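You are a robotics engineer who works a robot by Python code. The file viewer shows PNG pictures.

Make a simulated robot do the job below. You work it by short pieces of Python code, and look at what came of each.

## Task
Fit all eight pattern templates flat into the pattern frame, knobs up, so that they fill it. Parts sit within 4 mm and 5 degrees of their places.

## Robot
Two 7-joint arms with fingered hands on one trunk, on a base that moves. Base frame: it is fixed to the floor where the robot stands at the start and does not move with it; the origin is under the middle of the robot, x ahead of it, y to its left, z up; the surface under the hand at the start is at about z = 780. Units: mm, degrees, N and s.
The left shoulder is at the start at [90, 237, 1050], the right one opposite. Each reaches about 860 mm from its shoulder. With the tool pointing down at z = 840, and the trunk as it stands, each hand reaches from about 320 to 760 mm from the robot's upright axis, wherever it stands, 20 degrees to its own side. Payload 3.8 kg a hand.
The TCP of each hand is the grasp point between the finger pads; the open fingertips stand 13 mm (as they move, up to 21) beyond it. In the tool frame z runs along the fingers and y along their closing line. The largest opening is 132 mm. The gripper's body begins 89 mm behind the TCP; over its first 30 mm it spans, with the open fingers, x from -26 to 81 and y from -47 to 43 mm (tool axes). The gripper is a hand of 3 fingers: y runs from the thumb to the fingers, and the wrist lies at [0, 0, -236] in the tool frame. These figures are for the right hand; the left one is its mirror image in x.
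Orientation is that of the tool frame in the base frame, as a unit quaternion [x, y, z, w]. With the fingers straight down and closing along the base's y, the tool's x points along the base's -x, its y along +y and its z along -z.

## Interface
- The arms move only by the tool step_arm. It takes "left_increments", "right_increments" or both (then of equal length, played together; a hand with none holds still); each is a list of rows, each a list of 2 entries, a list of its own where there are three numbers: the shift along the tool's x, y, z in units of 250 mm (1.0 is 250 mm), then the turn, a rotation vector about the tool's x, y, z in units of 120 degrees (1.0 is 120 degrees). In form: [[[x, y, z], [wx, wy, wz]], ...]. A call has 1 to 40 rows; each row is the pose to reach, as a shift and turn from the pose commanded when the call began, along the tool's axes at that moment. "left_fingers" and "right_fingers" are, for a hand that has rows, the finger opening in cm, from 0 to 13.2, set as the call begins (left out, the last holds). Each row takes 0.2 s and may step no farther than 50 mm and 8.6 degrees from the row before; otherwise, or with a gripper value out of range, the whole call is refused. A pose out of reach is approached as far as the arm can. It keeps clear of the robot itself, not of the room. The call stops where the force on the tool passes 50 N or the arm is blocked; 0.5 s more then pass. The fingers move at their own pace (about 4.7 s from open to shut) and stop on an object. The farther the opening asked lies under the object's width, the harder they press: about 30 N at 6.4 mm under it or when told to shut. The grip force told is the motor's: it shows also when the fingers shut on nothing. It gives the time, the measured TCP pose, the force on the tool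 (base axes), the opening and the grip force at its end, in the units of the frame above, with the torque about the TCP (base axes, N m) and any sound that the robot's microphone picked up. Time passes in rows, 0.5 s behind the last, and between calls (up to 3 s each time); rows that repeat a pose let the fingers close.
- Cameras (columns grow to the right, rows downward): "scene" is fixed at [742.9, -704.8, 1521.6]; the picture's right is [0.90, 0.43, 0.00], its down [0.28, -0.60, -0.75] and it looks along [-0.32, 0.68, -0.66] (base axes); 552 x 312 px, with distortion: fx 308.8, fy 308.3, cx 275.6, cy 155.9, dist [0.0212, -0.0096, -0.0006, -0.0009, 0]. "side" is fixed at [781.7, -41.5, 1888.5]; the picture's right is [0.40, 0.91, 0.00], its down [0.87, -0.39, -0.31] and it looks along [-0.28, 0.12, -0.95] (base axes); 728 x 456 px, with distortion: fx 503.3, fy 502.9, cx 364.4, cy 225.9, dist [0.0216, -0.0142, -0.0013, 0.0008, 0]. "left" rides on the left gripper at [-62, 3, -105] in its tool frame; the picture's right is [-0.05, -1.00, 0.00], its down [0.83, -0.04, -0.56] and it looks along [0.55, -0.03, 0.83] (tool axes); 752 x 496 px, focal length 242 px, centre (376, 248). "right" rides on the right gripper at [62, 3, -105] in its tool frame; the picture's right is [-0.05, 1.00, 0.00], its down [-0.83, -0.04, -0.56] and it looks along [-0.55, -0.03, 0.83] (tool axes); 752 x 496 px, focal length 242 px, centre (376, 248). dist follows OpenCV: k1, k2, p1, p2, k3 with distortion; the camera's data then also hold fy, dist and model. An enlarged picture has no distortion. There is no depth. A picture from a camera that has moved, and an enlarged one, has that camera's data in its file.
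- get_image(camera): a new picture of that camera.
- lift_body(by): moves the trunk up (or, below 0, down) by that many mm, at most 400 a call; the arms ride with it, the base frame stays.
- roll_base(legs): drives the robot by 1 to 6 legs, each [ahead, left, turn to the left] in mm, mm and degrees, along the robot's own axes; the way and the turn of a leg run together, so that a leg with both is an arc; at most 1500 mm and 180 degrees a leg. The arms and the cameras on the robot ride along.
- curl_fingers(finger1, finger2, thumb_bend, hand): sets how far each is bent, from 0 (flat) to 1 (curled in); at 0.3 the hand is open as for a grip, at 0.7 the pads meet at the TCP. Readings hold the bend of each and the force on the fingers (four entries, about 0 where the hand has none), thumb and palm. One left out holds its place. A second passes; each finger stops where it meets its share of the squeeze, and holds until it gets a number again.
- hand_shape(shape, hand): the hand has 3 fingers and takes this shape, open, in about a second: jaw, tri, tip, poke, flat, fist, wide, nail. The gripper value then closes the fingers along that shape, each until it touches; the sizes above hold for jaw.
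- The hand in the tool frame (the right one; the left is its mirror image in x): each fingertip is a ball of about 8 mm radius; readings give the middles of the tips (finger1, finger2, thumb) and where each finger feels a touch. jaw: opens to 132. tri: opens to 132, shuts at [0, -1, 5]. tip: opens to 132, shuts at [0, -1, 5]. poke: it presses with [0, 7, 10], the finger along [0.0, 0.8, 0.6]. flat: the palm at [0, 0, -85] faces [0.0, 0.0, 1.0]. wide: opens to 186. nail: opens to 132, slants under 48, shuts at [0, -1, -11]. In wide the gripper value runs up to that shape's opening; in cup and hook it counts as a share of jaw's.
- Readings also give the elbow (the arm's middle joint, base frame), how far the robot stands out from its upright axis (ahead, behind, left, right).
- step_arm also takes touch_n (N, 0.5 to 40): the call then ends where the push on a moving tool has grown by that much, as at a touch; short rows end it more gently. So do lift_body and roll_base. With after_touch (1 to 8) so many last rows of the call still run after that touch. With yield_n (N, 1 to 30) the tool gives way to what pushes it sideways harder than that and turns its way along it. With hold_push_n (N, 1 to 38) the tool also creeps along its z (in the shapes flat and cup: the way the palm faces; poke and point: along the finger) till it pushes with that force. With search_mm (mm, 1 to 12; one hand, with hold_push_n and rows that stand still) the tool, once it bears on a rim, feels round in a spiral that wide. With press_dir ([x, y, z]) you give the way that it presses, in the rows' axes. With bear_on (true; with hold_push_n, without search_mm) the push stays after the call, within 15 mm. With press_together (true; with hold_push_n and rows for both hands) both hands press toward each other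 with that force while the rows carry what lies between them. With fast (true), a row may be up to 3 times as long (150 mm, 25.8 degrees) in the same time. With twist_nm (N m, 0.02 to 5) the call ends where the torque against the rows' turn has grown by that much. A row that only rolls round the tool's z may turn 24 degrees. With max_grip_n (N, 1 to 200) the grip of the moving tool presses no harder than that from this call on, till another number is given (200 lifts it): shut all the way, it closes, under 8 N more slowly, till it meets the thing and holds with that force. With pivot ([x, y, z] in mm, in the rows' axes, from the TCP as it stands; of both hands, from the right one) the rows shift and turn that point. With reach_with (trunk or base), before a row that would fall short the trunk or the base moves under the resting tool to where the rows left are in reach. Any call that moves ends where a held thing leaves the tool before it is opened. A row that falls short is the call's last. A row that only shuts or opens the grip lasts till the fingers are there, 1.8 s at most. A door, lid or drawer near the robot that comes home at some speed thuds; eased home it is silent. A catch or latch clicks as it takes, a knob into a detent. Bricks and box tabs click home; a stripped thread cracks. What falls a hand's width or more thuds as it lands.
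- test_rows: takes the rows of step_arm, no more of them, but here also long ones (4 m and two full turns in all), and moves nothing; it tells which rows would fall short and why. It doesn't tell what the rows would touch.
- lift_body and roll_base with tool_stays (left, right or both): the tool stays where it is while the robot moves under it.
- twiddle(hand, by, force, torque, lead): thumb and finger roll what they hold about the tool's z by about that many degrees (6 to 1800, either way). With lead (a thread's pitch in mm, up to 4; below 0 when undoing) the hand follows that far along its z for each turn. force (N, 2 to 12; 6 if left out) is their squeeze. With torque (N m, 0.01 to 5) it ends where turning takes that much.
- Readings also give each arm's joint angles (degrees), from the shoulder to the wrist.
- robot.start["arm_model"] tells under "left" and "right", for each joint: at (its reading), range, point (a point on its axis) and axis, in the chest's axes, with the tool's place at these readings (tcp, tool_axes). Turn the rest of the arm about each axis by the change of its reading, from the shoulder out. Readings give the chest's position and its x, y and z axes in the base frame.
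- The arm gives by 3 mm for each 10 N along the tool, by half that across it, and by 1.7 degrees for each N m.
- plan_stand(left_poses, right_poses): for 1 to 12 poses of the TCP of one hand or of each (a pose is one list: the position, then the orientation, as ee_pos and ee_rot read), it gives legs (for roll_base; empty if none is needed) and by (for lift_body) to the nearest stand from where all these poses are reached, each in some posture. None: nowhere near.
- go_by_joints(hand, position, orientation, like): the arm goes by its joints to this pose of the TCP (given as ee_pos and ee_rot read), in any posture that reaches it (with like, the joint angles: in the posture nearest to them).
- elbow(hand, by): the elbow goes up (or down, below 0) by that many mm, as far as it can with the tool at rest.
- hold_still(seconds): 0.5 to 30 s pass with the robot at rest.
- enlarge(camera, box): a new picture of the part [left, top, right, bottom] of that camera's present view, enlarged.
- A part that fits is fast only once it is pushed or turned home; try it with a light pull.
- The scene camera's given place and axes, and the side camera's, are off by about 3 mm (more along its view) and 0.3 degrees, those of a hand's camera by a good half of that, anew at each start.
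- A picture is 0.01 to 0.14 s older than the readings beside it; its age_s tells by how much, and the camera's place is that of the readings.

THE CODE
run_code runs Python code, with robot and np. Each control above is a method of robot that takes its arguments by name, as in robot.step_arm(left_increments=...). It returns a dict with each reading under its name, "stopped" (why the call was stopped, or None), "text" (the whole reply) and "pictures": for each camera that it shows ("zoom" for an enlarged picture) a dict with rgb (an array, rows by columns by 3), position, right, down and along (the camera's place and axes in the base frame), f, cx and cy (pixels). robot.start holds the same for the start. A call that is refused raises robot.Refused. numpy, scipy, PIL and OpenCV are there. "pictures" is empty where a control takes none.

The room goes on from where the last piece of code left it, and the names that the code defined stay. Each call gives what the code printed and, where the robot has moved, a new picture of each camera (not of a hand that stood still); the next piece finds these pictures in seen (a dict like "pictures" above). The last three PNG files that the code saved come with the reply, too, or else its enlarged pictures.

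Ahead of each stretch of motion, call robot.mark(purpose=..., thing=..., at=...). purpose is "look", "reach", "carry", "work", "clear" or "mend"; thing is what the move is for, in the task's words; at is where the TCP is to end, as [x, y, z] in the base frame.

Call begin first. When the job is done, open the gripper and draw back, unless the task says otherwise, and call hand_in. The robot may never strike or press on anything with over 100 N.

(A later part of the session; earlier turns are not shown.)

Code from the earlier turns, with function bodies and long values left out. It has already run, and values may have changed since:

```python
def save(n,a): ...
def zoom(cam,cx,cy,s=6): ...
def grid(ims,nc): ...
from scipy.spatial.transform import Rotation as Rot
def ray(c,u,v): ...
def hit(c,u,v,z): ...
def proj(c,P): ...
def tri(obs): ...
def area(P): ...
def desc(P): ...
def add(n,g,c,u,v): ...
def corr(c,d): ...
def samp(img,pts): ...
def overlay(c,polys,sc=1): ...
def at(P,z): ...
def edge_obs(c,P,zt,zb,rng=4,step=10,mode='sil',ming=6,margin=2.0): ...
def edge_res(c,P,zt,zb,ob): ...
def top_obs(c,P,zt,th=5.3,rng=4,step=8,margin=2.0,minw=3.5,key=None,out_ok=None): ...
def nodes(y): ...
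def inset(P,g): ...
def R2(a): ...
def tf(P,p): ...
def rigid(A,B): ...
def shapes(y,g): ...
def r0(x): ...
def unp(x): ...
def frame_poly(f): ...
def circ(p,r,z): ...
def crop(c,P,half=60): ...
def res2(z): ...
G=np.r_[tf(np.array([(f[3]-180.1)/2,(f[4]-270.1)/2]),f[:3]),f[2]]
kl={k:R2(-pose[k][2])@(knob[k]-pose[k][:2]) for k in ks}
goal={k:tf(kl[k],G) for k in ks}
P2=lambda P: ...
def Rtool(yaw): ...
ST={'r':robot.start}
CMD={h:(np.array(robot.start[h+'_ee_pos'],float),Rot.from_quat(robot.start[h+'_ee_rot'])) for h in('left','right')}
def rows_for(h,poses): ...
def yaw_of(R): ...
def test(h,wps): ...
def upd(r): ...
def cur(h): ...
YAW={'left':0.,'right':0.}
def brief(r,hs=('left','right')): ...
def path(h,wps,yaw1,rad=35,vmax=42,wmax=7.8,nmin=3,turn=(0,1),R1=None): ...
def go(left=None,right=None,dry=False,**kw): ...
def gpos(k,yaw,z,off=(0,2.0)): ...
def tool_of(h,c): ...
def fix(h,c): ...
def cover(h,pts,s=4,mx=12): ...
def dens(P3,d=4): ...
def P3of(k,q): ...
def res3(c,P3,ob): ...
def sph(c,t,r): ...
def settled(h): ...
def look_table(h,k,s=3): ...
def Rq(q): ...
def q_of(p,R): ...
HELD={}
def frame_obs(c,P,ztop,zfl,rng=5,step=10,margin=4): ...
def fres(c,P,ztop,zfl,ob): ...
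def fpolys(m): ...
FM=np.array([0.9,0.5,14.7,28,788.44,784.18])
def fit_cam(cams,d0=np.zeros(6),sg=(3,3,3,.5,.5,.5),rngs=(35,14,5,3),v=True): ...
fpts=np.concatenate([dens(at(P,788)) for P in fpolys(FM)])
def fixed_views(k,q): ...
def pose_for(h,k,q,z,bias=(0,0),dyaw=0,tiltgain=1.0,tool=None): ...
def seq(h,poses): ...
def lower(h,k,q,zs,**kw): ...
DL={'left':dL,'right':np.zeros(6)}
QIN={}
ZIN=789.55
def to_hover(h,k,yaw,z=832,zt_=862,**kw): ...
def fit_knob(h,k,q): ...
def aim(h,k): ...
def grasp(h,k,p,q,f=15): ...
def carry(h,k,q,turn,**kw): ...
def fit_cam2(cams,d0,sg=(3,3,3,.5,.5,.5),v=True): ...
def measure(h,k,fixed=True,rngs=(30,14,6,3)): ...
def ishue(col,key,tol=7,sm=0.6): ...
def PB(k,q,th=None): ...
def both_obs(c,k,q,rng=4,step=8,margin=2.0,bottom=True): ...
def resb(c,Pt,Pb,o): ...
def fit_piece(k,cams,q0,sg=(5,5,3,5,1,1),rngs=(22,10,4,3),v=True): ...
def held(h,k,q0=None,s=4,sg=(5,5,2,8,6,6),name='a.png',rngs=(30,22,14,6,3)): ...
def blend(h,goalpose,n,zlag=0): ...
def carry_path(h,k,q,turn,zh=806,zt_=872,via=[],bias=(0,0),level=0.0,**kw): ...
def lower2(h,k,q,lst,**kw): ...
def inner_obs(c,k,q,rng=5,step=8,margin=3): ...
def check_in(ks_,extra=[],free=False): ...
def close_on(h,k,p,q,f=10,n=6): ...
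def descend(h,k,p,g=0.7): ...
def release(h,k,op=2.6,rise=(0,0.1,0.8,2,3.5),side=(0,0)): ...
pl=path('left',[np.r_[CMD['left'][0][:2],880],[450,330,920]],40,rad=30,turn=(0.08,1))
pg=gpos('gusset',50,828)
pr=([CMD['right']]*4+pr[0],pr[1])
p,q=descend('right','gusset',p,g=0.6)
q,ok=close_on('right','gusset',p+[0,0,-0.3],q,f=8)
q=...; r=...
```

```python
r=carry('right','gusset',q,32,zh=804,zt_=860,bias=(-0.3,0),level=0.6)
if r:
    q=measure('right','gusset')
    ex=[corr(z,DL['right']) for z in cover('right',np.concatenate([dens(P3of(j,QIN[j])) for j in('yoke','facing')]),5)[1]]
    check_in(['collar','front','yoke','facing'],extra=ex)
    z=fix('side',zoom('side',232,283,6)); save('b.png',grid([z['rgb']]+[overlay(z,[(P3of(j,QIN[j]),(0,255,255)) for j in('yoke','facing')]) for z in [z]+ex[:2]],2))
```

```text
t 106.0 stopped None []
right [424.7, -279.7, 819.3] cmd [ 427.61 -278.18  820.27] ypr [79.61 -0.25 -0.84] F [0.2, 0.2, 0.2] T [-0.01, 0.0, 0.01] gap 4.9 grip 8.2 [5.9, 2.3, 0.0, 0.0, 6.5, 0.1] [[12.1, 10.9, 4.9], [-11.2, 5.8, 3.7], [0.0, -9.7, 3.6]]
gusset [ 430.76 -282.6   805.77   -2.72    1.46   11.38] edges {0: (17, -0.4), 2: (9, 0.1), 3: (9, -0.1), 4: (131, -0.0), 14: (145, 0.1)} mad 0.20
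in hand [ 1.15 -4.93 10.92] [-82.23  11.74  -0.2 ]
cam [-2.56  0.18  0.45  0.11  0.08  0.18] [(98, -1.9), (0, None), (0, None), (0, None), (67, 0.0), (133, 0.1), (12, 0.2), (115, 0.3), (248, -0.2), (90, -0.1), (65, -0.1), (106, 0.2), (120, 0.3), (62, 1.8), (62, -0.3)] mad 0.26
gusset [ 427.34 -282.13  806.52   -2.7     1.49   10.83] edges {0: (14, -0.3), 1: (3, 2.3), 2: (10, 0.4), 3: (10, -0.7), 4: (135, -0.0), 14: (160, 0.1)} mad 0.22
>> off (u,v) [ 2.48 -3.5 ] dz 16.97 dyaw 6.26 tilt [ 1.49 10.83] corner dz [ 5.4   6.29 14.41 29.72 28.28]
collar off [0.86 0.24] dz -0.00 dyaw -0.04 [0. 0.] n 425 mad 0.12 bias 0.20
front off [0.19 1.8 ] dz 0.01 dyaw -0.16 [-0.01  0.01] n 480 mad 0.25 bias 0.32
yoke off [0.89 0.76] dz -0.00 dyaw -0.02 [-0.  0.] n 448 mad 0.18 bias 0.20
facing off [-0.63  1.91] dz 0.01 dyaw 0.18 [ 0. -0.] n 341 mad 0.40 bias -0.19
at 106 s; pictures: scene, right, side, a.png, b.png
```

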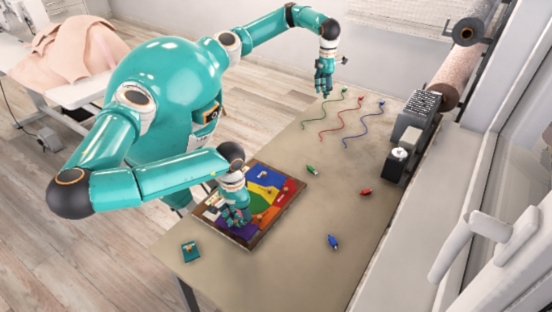

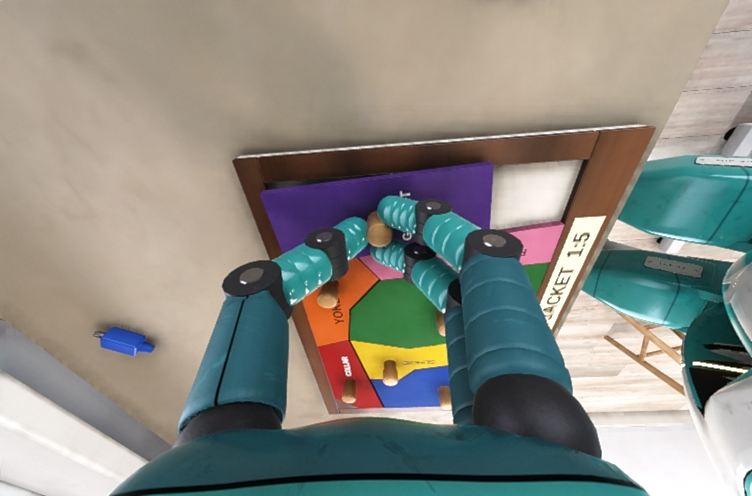

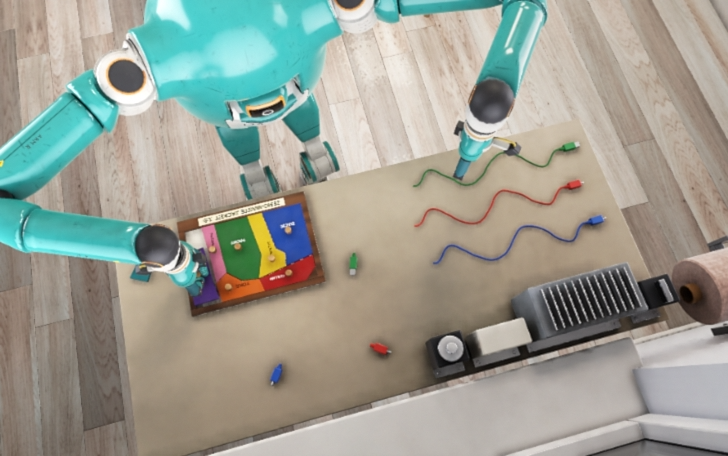

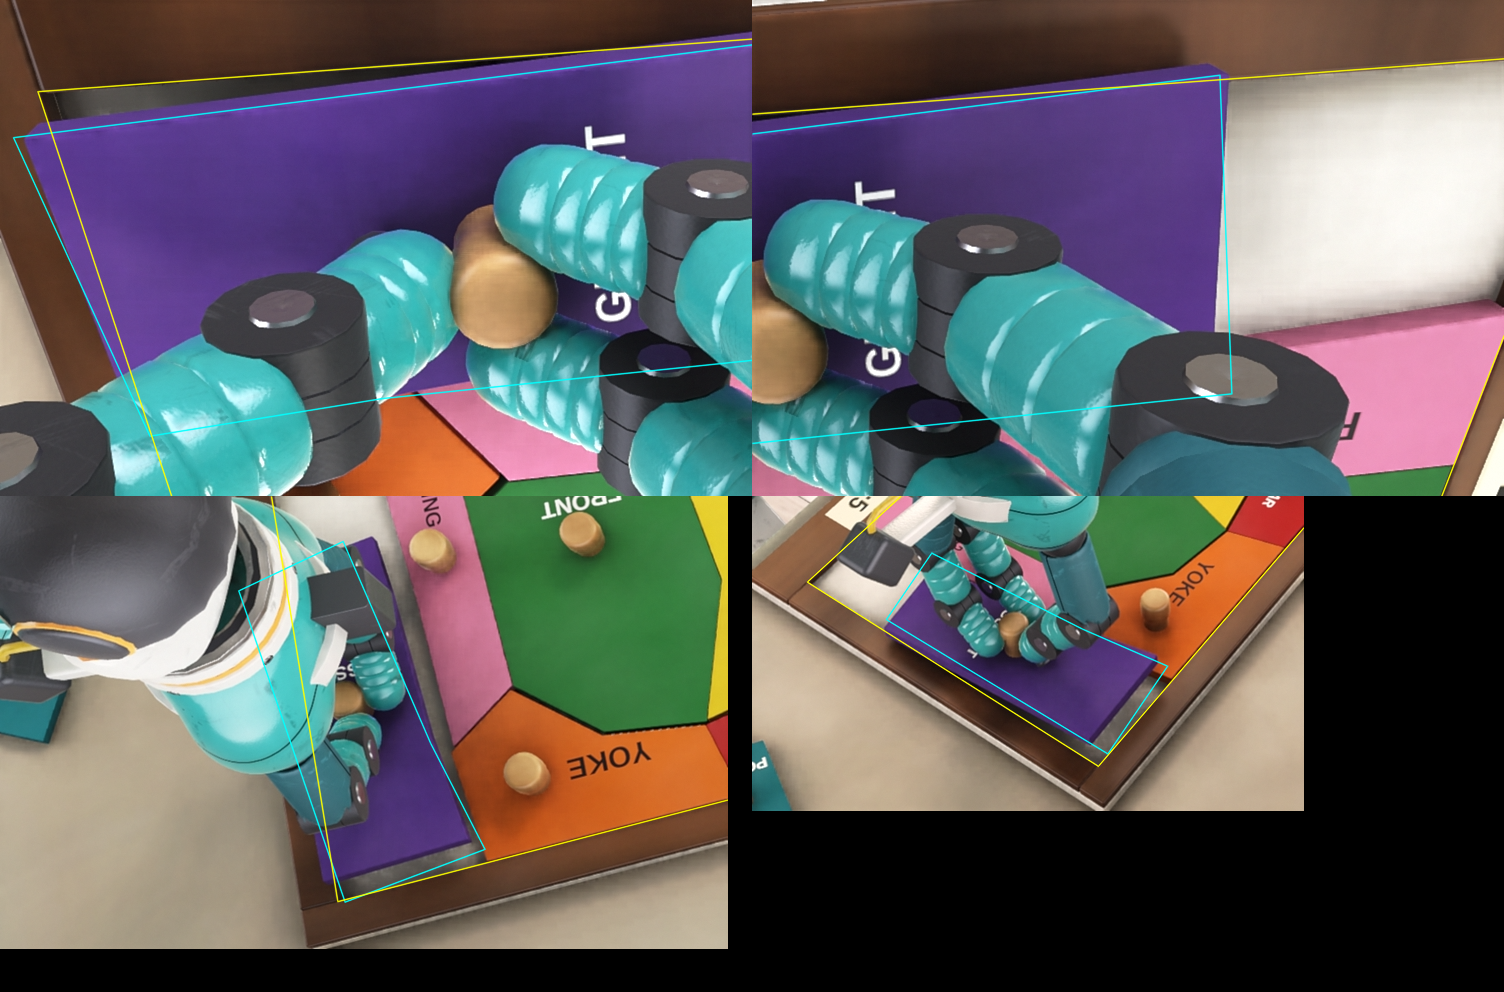

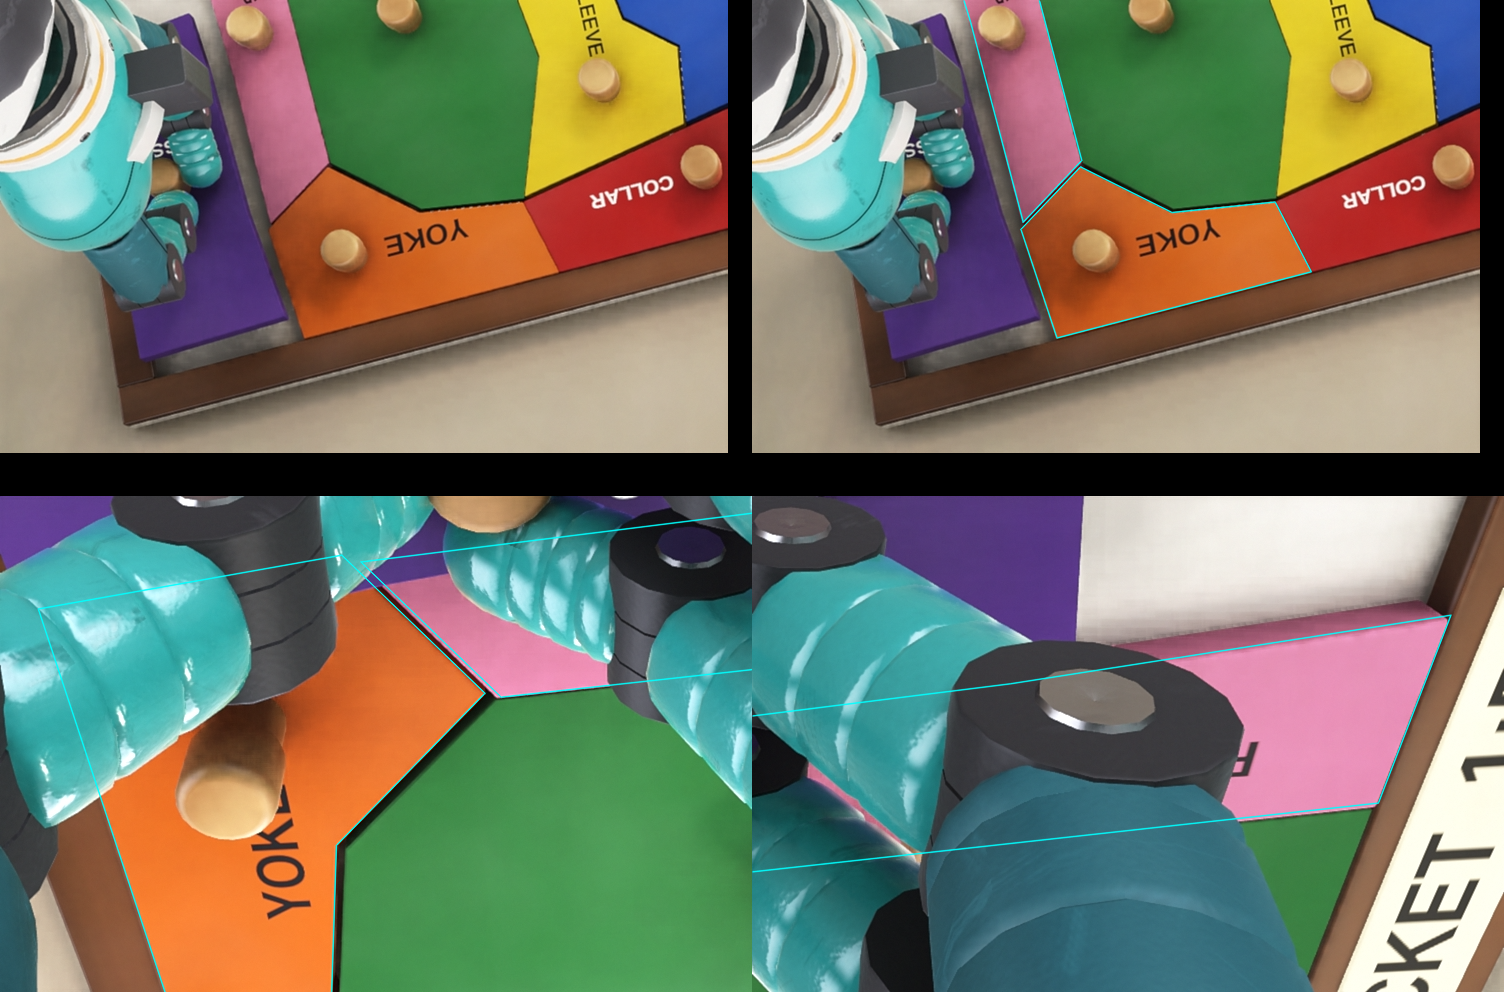

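```python
def score(k,cams,q):
    bottom=not(np.linalg.norm(q[:2]-goal[k])<20 and q[2]<ZIN+5); tot={}
    for c in cams:
        o=both_obs(c,k,q,rng=3,bottom=bottom)
        if len(o):
            r=resb(c,P3of(k,q),PB(k,q),o)
            for e in o[np.abs(r)<0.7,0]: tot[e]=tot.get(e,0)+1
    return sum(np.sqrt(v) for v in tot.values())
def held(h,k,q0=None,s=4,sg=(3,3,2,8,6,6),name='a.png',rngs=None):
    if q0 is None:
        p,R=settled(h); q0=q_of(p+R.apply(HELD[h][0]),R*HELD[h][1])
    c,cams=cover(h,dens(P3of(k,q0)),s); cand=[]
    for dy,sg0 in((0,(.3,.3,.05,3,.05,.05)),(0,(.1,.1,.1,3,.3,.3)),(3,(.3,.3,.05,3,.1,.1)),(-3,(.3,.3,.05,3,.1,.1))):
        q1=fit_piece(k,cams,q0+[0,0,0,dy,0,0],sg=sg0,rngs=(30,20,12),v=False); q1=fit_piece(k,cams,q1,sg=sg,rngs=(14,6,3),v=False); cand.append((score(k,cams,q1),q1))
    q=fit_piece(k,cams,max(cand,key=lambda t:t[0])[1],sg=sg,rngs=(3,)); print([round(t[0],1) for t in cand])
    p,R=c['tool']; HELD[h]=(R.inv().apply(q[:3]-p),R.inv()*Rq(q))
    print('in hand',HELD[h][0],q_of(np.zeros(3),Rtool(0)*HELD[h][1])[3:])
    if name: save(name,grid([overlay(z,[(P3of(k,q),(0,255,255))]) for z in cams],2))
    return c,cams,q
HELD['right']=(np.array([0.3,2.6,15.3]),Rtool(0).inv()*Rq([0,0,0,-87,0,-1]))
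q=measure('right','gusset')
```

```text
gusset [ 427.01 -278.    802.26   -7.14   -0.39    2.39] edges {0: (30, -0.0), 2: (8, -0.6), 3: (26, 0.0)} mad 0.05
[np.float64(12.3), np.float64(12.2), np.float64(11.9), np.float64(11.9)]
in hand [-2.74 -0.4  14.35] [-86.72   2.56  -0.01]
cam [-2.62  0.19  0.47  0.11  0.06  0.18] [(100, -1.9), (0, None), (0, None), (0, None), (60, 0.1), (135, 0.1), (11, 0.1), (114, 0.3), (238, -0.2), (90, -0.1), (65, -0.1), (106, 0.2), (119, 0.3), (71, -0.0), (66, -0.3)] mad 0.24
gusset [ 424.88 -278.52  803.2    -7.     -0.06    4.26] edges {0: (30, -0.0), 1: (6, 1.5), 2: (8, -0.6), 3: (33, -0.0), 4: (5, -0.1), 14: (8, 0.6)} mad 0.12
>> off (u,v) [-0.51 -0.32] dz 13.65 dyaw 1.96 tilt [-0.06  4.26] corner dz [ 9.53  9.   12.26 18.33 18.45]
at 106 s; pictures: a.png
```

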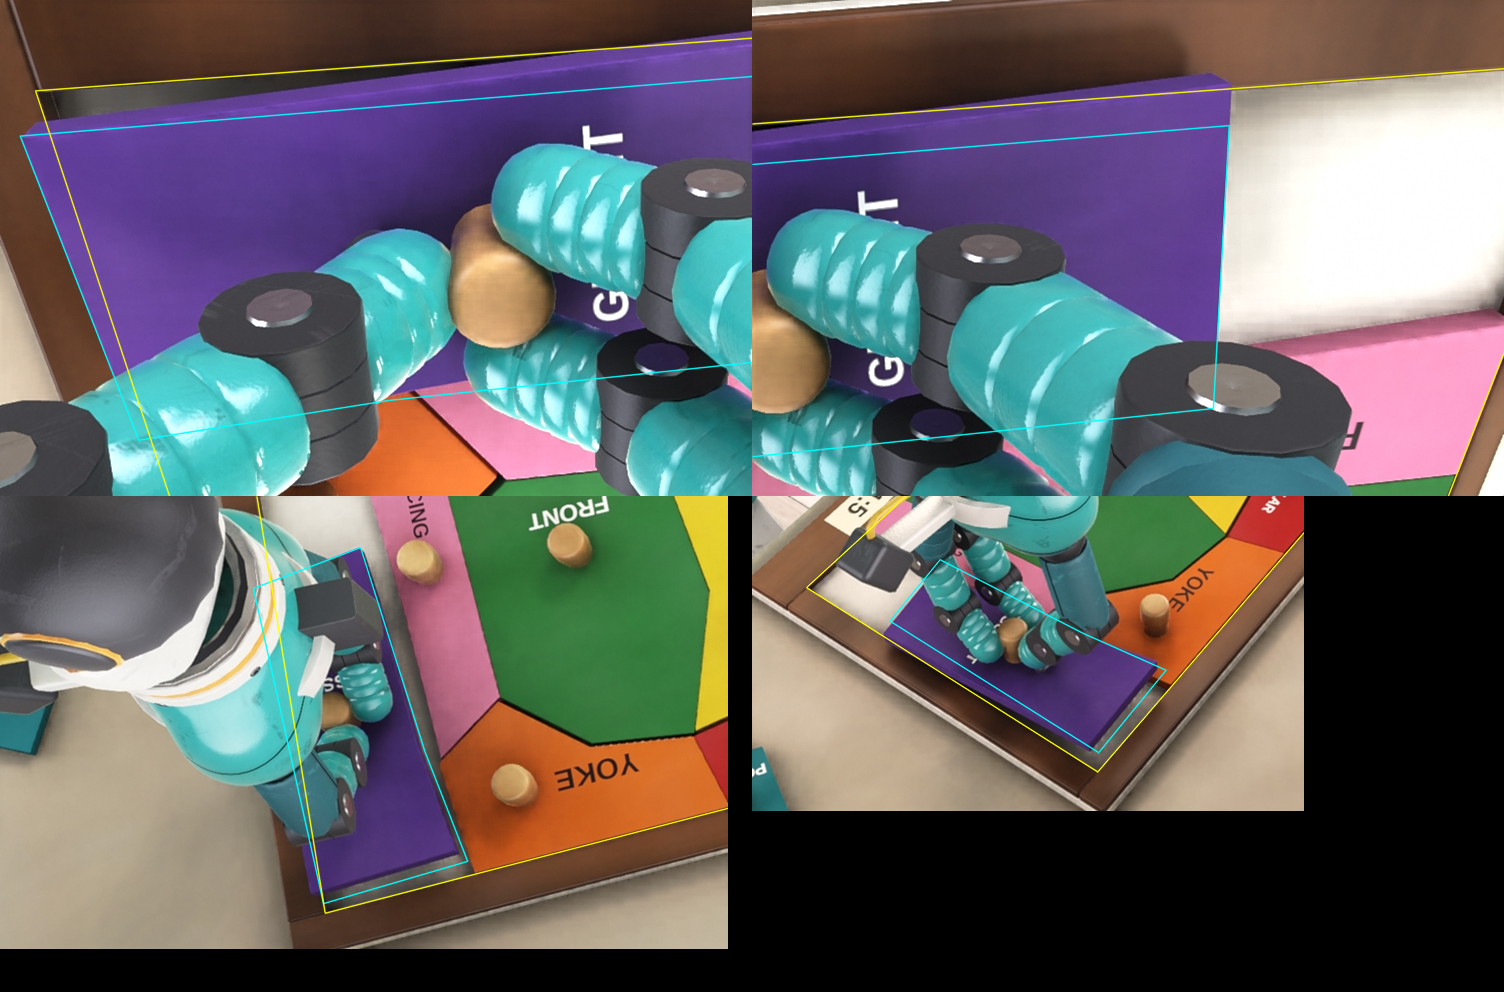

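```python
def measure2(h,k,qg,sg=(3,3,2,5,3,3),r0=(12,8,5)):
    _,fc=cover(h,np.concatenate([fpts]+[dens(P3of(j,qq)) for j,qq in QIN.items()]),4,mx=14); d=fit_cam2(fc,DL[h]); DL[h]=d
    fx=fixed_views(k,qg); q1=fit_piece(k,fx,qg,sg=(3,3,2,3,.5,.5),rngs=r0)
    c,cams=cover(h,dens(P3of(k,q1))-d[:3],4); hc=[corr(z,d) for z in cams]
    q=fit_piece(k,hc+fx+fx,q1,sg=sg,rngs=(10,6,4,3))
    p,R=c['tool']; Rd=Rot.from_rotvec(np.radians(d[3:])); p=c['position']+d[:3]+Rd.apply(p-c['position']); R=Rd*R
    HELD[h]=(R.inv().apply(q[:3]-p),R.inv()*Rq(q)); print('in hand',HELD[h][0],q_of(np.zeros(3),Rtool(0)*HELD[h][1])[3:])
    print('>> off (u,v)',R2(-G[2])@(q[:2]-goal[k]),'dz %.2f dyaw %.2f'%(q[2]-ZIN,(q[3]-G[2]+180)%360-180),'tilt',q[4:],'corner dz',P3of(k,q)[:,2]-ZIN)
    save('a.png',grid([overlay(z,[(P3of(k,q),(0,255,255))]+[(at(fpolys(FM)[0],FM[4]),(255,255,0))]) for z in (hc[:2]+fx)[:4]],2))
    return q
q=measure2('right','gusset',np.r_[tf(kl['gusset']+[-4.5,-2.5],G),803,G[2]+3,0,0])
```

```text
cam [-2.62  0.19  0.47  0.11  0.06  0.18] [(100, -1.9), (0, None), (0, None), (0, None), (60, 0.1), (135, 0.1), (12, 0.1), (115, 0.3), (238, -0.2), (90, -0.1), (65, -0.1), (106, 0.2), (119, 0.3), (71, -0.1), (66, -0.3)] mad 0.24
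gusset [ 421.05 -280.45  802.05   -6.82   -0.16   -3.2 ] edges {0: (31, -0.1), 1: (8, 0.0), 2: (3, 0.8), 3: (9, 0.0), 4: (30, 5.6), 10: (31, 0.0), 14: (29, 0.0)} mad 0.13
gusset [ 421.06 -280.21  802.02   -6.79   -0.81   -3.13] edges {0: (91, -0.0), 1: (17, -0.1), 2: (18, 0.1), 3: (49, 0.0), 4: (169, -0.0), 10: (62, 0.1), 14: (205, 0.1)} mad 0.10
in hand [ 0.42  2.07 15.2 ] [-86.6   -3.02  -0.49]
>> off (u,v) [-4.02 -2.59] dz 12.47 dyaw 2.17 tilt [-0.81 -3.13] corner dz [15.95 15.55 13.17  8.66  9.19]
at 106 s; pictures: a.png
```

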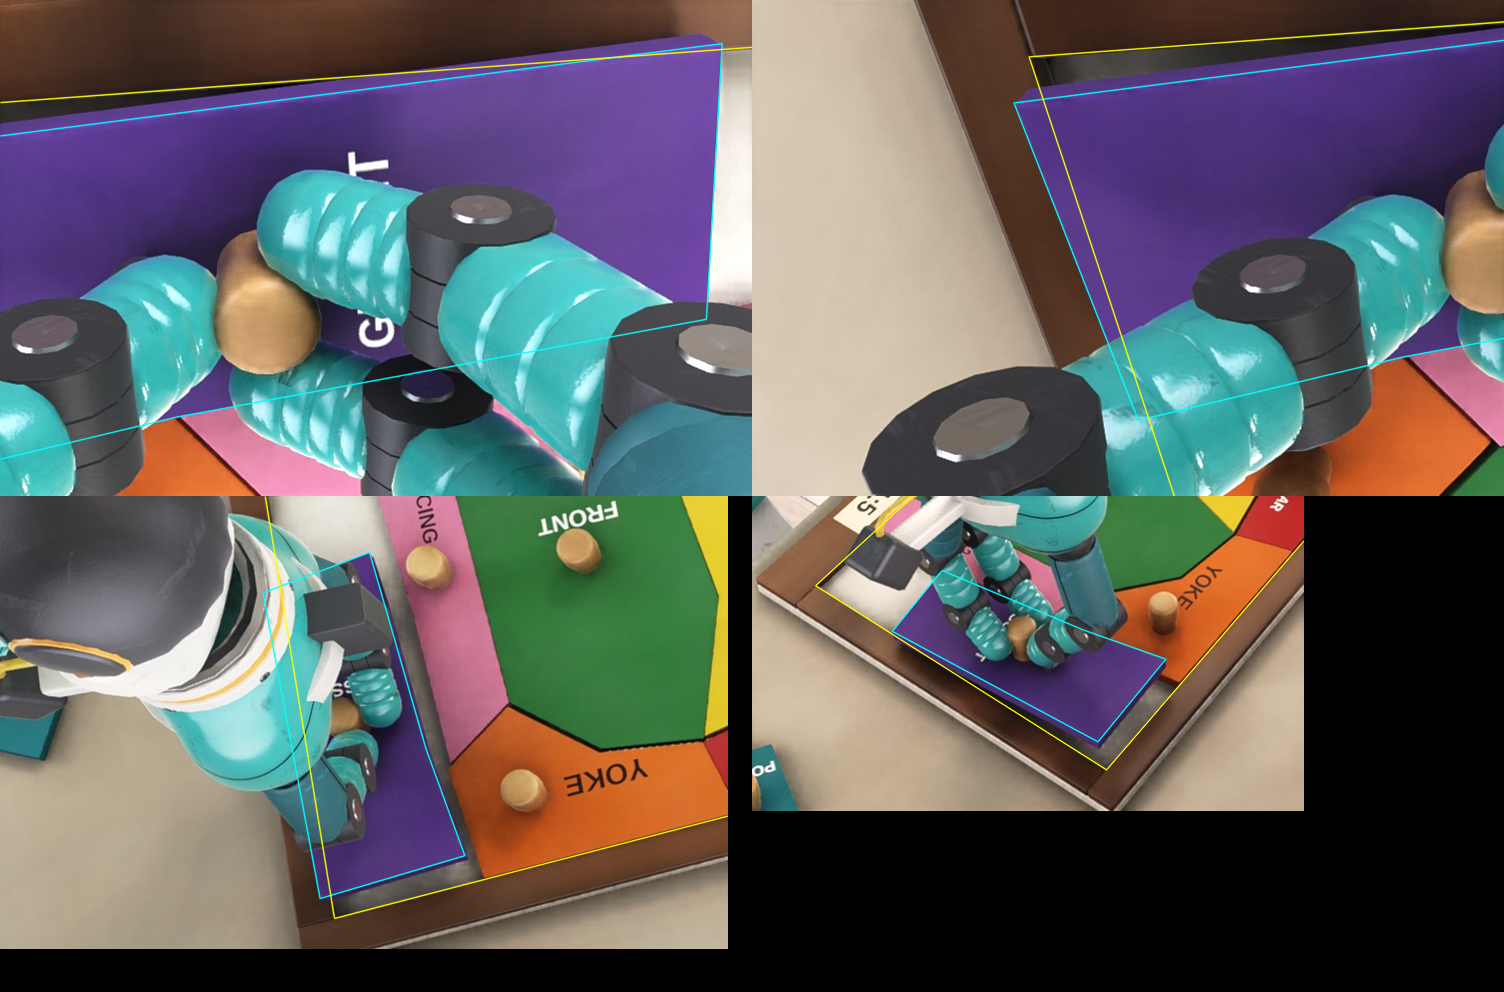

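```python
r=go(right=blend('right',pose_for('right','gusset',q,797.2,bias=(-1.4,-0.2)),4,1),touch_n=3)
q=measure2('right','gusset',np.r_[tf(kl['gusset']+[-0.8,0],G),797,G[2],0,0])
```

```text
t 107.2 stopped None []
right [427.6, -277.2, 814.5] cmd [ 431.4  -276.55  815.31] ypr [77.25  2.68  0.06] F [0.7, 0.0, -0.4] T [0.0, 0.02, -0.02] gap 4.8 grip 7.5 [6.1, 2.3, 0.0, 0.0, 6.1, 0.1] [[12.1, 10.9, 4.9], [-12.0, 6.5, 6.0], [0.0, -9.7, 3.6]]
cam [-1.46 -1.53  0.99  0.2   0.13  0.16] [(66, -2.1), (0, None), (0, None), (0, None), (39, -0.0), (113, 0.1), (0, None), (92, 0.2), (203, -0.2), (63, -0.1), (39, 0.1), (59, 0.3), (92, 0.4), (87, -0.1), (53, -0.2)] mad 0.16
gusset [ 424.94 -277.18  797.55   -9.08    0.29   -0.17] edges {0: (13, 0.1), 1: (7, 0.6), 2: (21, 0.4), 3: (14, 0.1), 4: (33, 5.3), 10: (13, 0.2), 12: (18, -0.0), 14: (29, 0.0)} mad 0.18
gusset [ 425.16 -277.22  798.1    -8.94    0.02   -0.  ] edges {0: (54, 0.0), 1: (15, 0.1), 2: (18, 0.1), 3: (57, -0.0), 4: (200, -0.0), 10: (26, 0.1), 14: (205, 0.0)} mad 0.09
in hand [ 0.4  2.  15.2] [-86.48  -2.87  -0.53]
>> off (u,v) [-0.44  1.01] dz 8.55 dyaw 0.03 tilt [ 0.02 -0.  ] corner dz [8.54 8.56 8.56 8.56 8.54]
at 107 s; pictures: scene, right, side, a.png
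```

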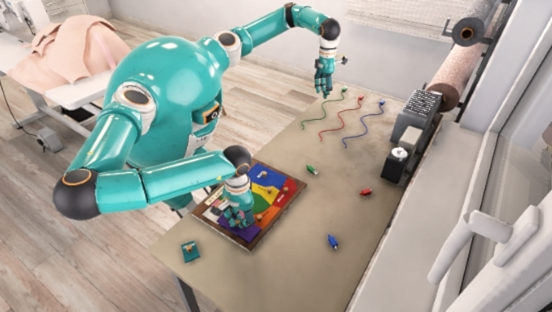

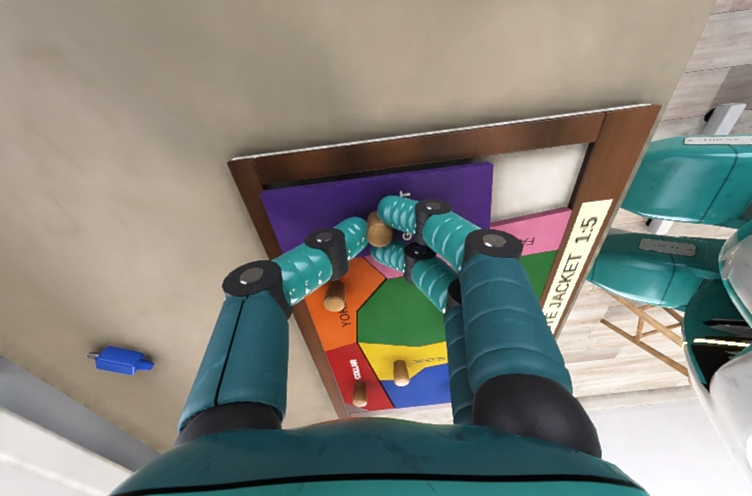

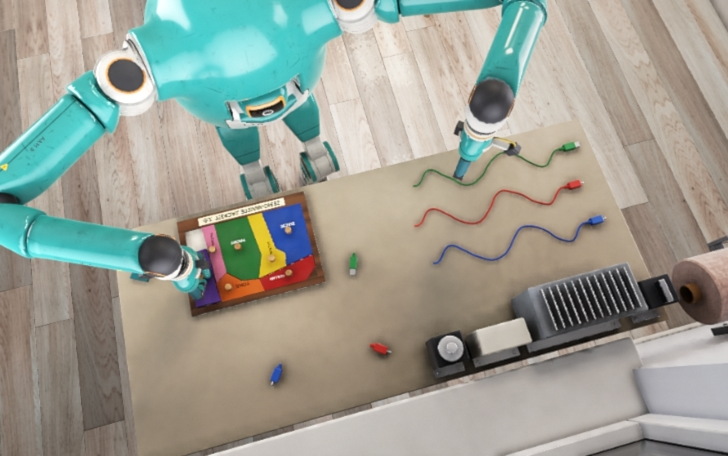

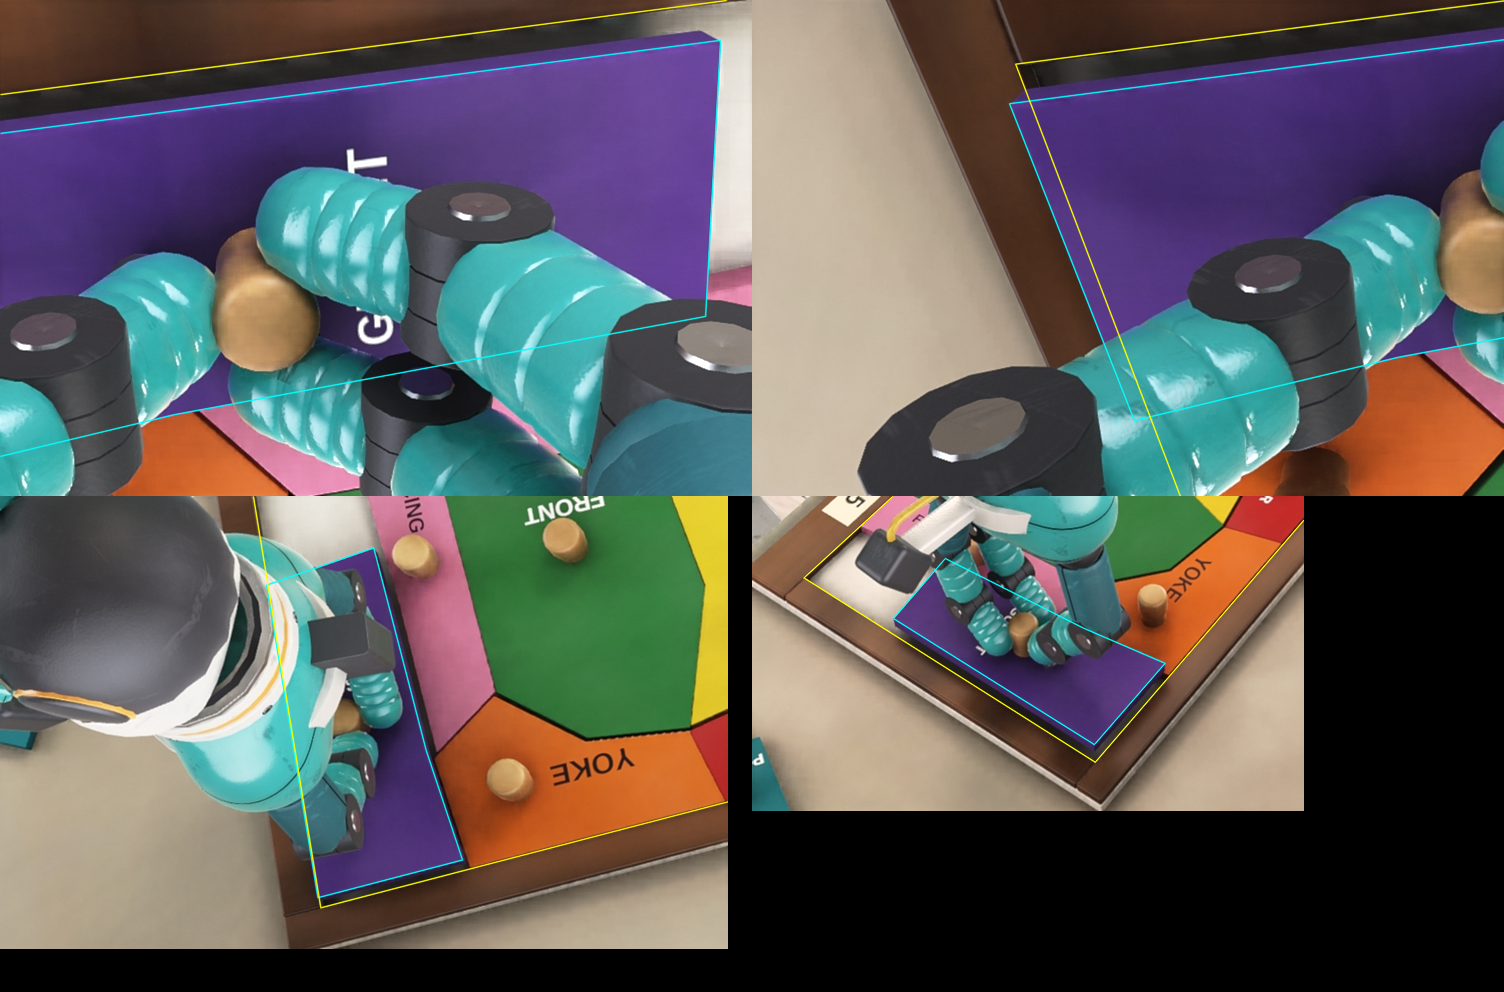

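```python
r=go(right=lower2('right','gusset',q,[(-0.5,0.1,797),(-0.5,0.1,795.2),(-0.5,0.1,793.4),(-0.4,0.1,791.8),(0.3,0.1,790.7),(0.7,0.1,790),(0.7,0.1,789.5)]),touch_n=3)
q=measure2('right','gusset',np.r_[tf(kl['gusset']+[0.6,0.1],G),790,G[2],0,0])
```

```text
t 108.6 stopped stopped in row 5 (right hand): the force on the tool changed by as much as was asked; the commanded pose now lies on the row's line, as far along as the tool got []
right [429.2, -277.1, 810.5] cmd [ 429.2 -277.1  810.5] ypr [77.25  2.68  0.06] F [-0.1, -0.3, 2.1] T [0.02, -0.01, 0.02] gap 6.0 grip 7.0 [5.5, 3.3, 0.1, 0.0, 6.7, 0.0] [[12.1, 10.9, 4.9], [-12.1, 6.6, 4.3], [0.0, -9.7, 3.6]]
cam [-2.45 -1.6  -0.09  0.19  0.16  0.08] [(73, -2.1), (0, None), (0, None), (0, None), (67, -0.0), (182, 0.1), (3, 2.3), (76, 0.2), (248, -0.2), (96, -0.1), (73, 0.0), (96, 0.2), (115, 0.2), (64, -0.0), (84, -0.3)] mad 0.16
gusset [ 423.35 -277.98  790.08   -8.98    0.14   -0.29] edges {0: (13, -0.5), 1: (1, 0.1), 2: (28, 1.8), 3: (14, -0.1), 4: (31, 0.0)} mad 0.40
gusset [ 424.41 -277.5   791.76   -9.18    3.81   -0.55] edges {0: (60, 0.2), 1: (10, -0.4), 2: (56, 0.2), 3: (61, 0.0), 4: (173, 0.2)} mad 0.48
in hand [ 0.29  2.83 17.3 ] [-86.61  -2.51  -4.24]
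>> off (u,v) [-1.14  0.61] dz 2.21 dyaw -0.21 tilt [ 3.81 -0.55] corner dz [0.55 4.11 3.75 3.44 0.67]
at 109 s; pictures: scene, right, side, a.png
```

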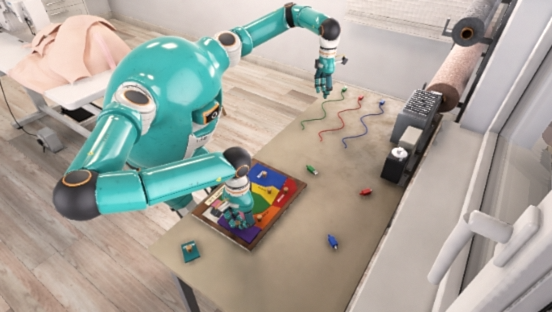

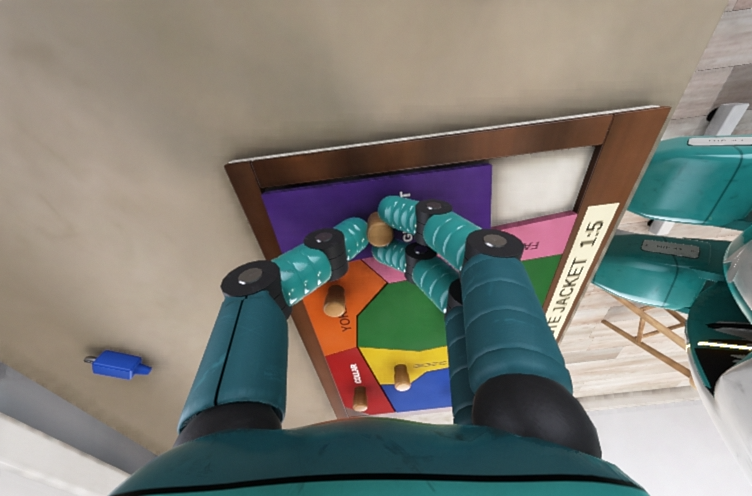

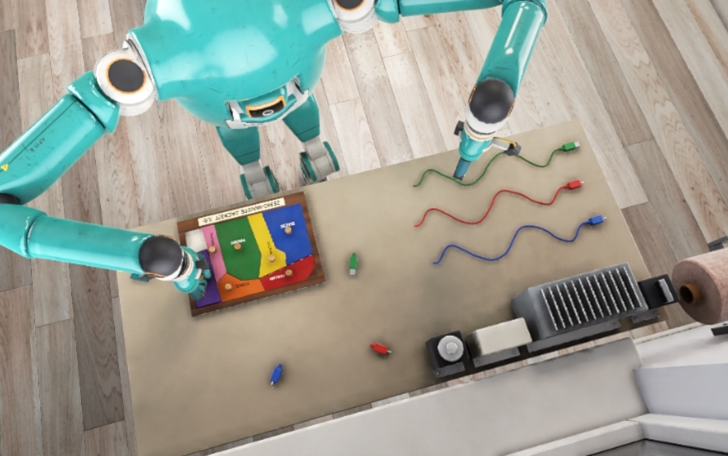

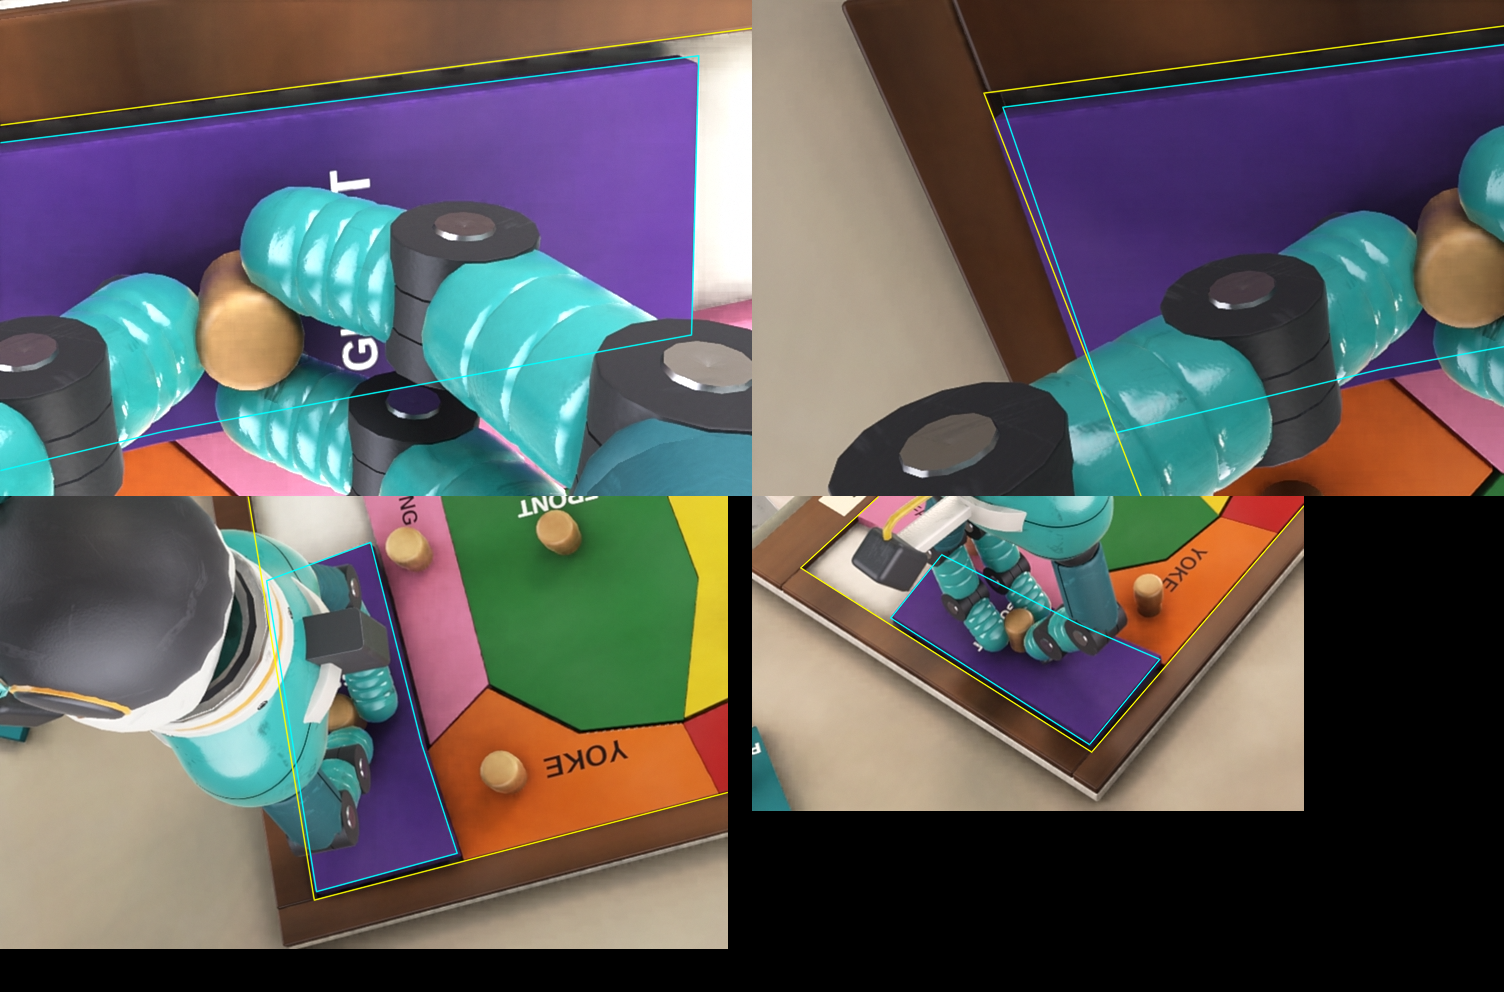

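```python
q=measure2('right','gusset',np.r_[tf(kl['gusset']+[-0.4,1.0],G),794.7,G[2],0,0])
print(ST['r']['text'])
save('b.png',grid([zoom('right',330,265,6)['rgb'],zoom('right',440,290,6)['rgb'],zoom('scene',240,222,6)['rgb'],zoom('side',215,280,6)['rgb']],2))
```

```text
cam [-2.45 -1.6  -0.09  0.19  0.16  0.08] [(74, -2.1), (0, None), (0, None), (0, None), (67, -0.0), (182, 0.1), (3, 2.4), (77, 0.2), (248, -0.2), (96, -0.1), (73, -0.0), (97, 0.2), (115, 0.3), (64, -0.0), (85, -0.3)] mad 0.17
gusset [ 425.06 -277.26  793.5    -9.09    2.4    -0.84] edges {0: (30, 0.1), 1: (9, 1.2), 2: (28, 0.3), 3: (13, 0.2), 4: (32, 4.7), 10: (30, -3.3), 11: (13, -0.7), 12: (25, 0.0), 14: (29, -0.1)} mad 0.37
gusset [ 425.05 -277.37  793.73   -9.8     5.65   -1.2 ] edges {0: (41, 0.1), 1: (18, 1.0), 2: (68, 0.5), 3: (58, 0.1), 4: (201, 0.5)} mad 0.72
in hand [ 0.02  2.33 15.3 ] [-87.18  -2.74  -6.18]
>> off (u,v) [-0.52  0.85] dz 4.18 dyaw -0.83 tilt [ 5.65 -1.2 ] corner dz [2.01 7.34 6.58 5.67 1.55]
time_s: 108.6
left_ee_pos: [452.9, 330.4, 921.5]
left_ee_rot: [-0.342, 0.94, 0.001, 0.002]
left_force: [0.6, 0.2, -0.4]
left_ft_torque: [-0.05, 0.0, 0.01]
left_finger_gap: 26.6
left_grasp_force: 0.0
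left_shape: jaw
left_bend: [0.62, 0.62, 0.62]
left_finger forces: [0.1, 0.0, 0.1, 0.0, 0.0, 0.0]
left_fingertips: [[-12.5, 22.3, 6.3], [11.9, 21.9, 4.5], [0.6, -22.4, 4.4]]
left_joint angles: [97.9, 94.7, -54.3, 114.5, -76.3, 95.9, -3.7]
left_elbow: [225.0, 522.3, 1120.6]
right_ee_pos: [429.2, -277.1, 810.5]
right_ee_rot: [-0.624, 0.781, 0.015, -0.018]
right_force: [-0.1, -0.3, 2.1]
right_ft_torque: [0.02, -0.01, 0.02]
right_finger_gap: 6.0
right_grasp_force: 7.0
right_shape: jaw
right_bend: [0.68, 0.71, 0.68]
right_finger forces: [5.5, 3.3, 0.1, 0.0, 6.7, 0.0]
right_fingertips: [[12.1, 10.9, 4.9], [-12.1, 6.6, 4.3], [0.0, -9.7, 3.6]]
right_touch: [[6.3, 7.1, 4.0], [-8.9, 5.3, 8.2], [-1.1, -6.0, 5.7]]
right_joint angles: [93.1, 87.5, -65.4, 122.2, 94.5, -84.0, -109.8]
right_elbow: [257.7, -513.8, 1083.0]
right joints allow a turn about the tool's z of: [280.0, -60.0]
trunk travel left (down, up): [-357.0, 125.0]
robot x, y, heading: [-2.3, -0.9, -0.1]
stands out: [523.0, 280.0, 594.0, 582.0]
chest position: [44.4, -1.0, 1055.5]
chest axes: [[0.8789, 0.0, -0.4769], [0.0, 1.0, -0.0001], [0.4769, 0.0001, 0.8789]]
stopped in row 5 (right hand): the force on the tool changed by as much as was asked; the commanded pose now lies on the row's line, as far along as the tool got
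at 109 s; pictures: a.png, b.png
```

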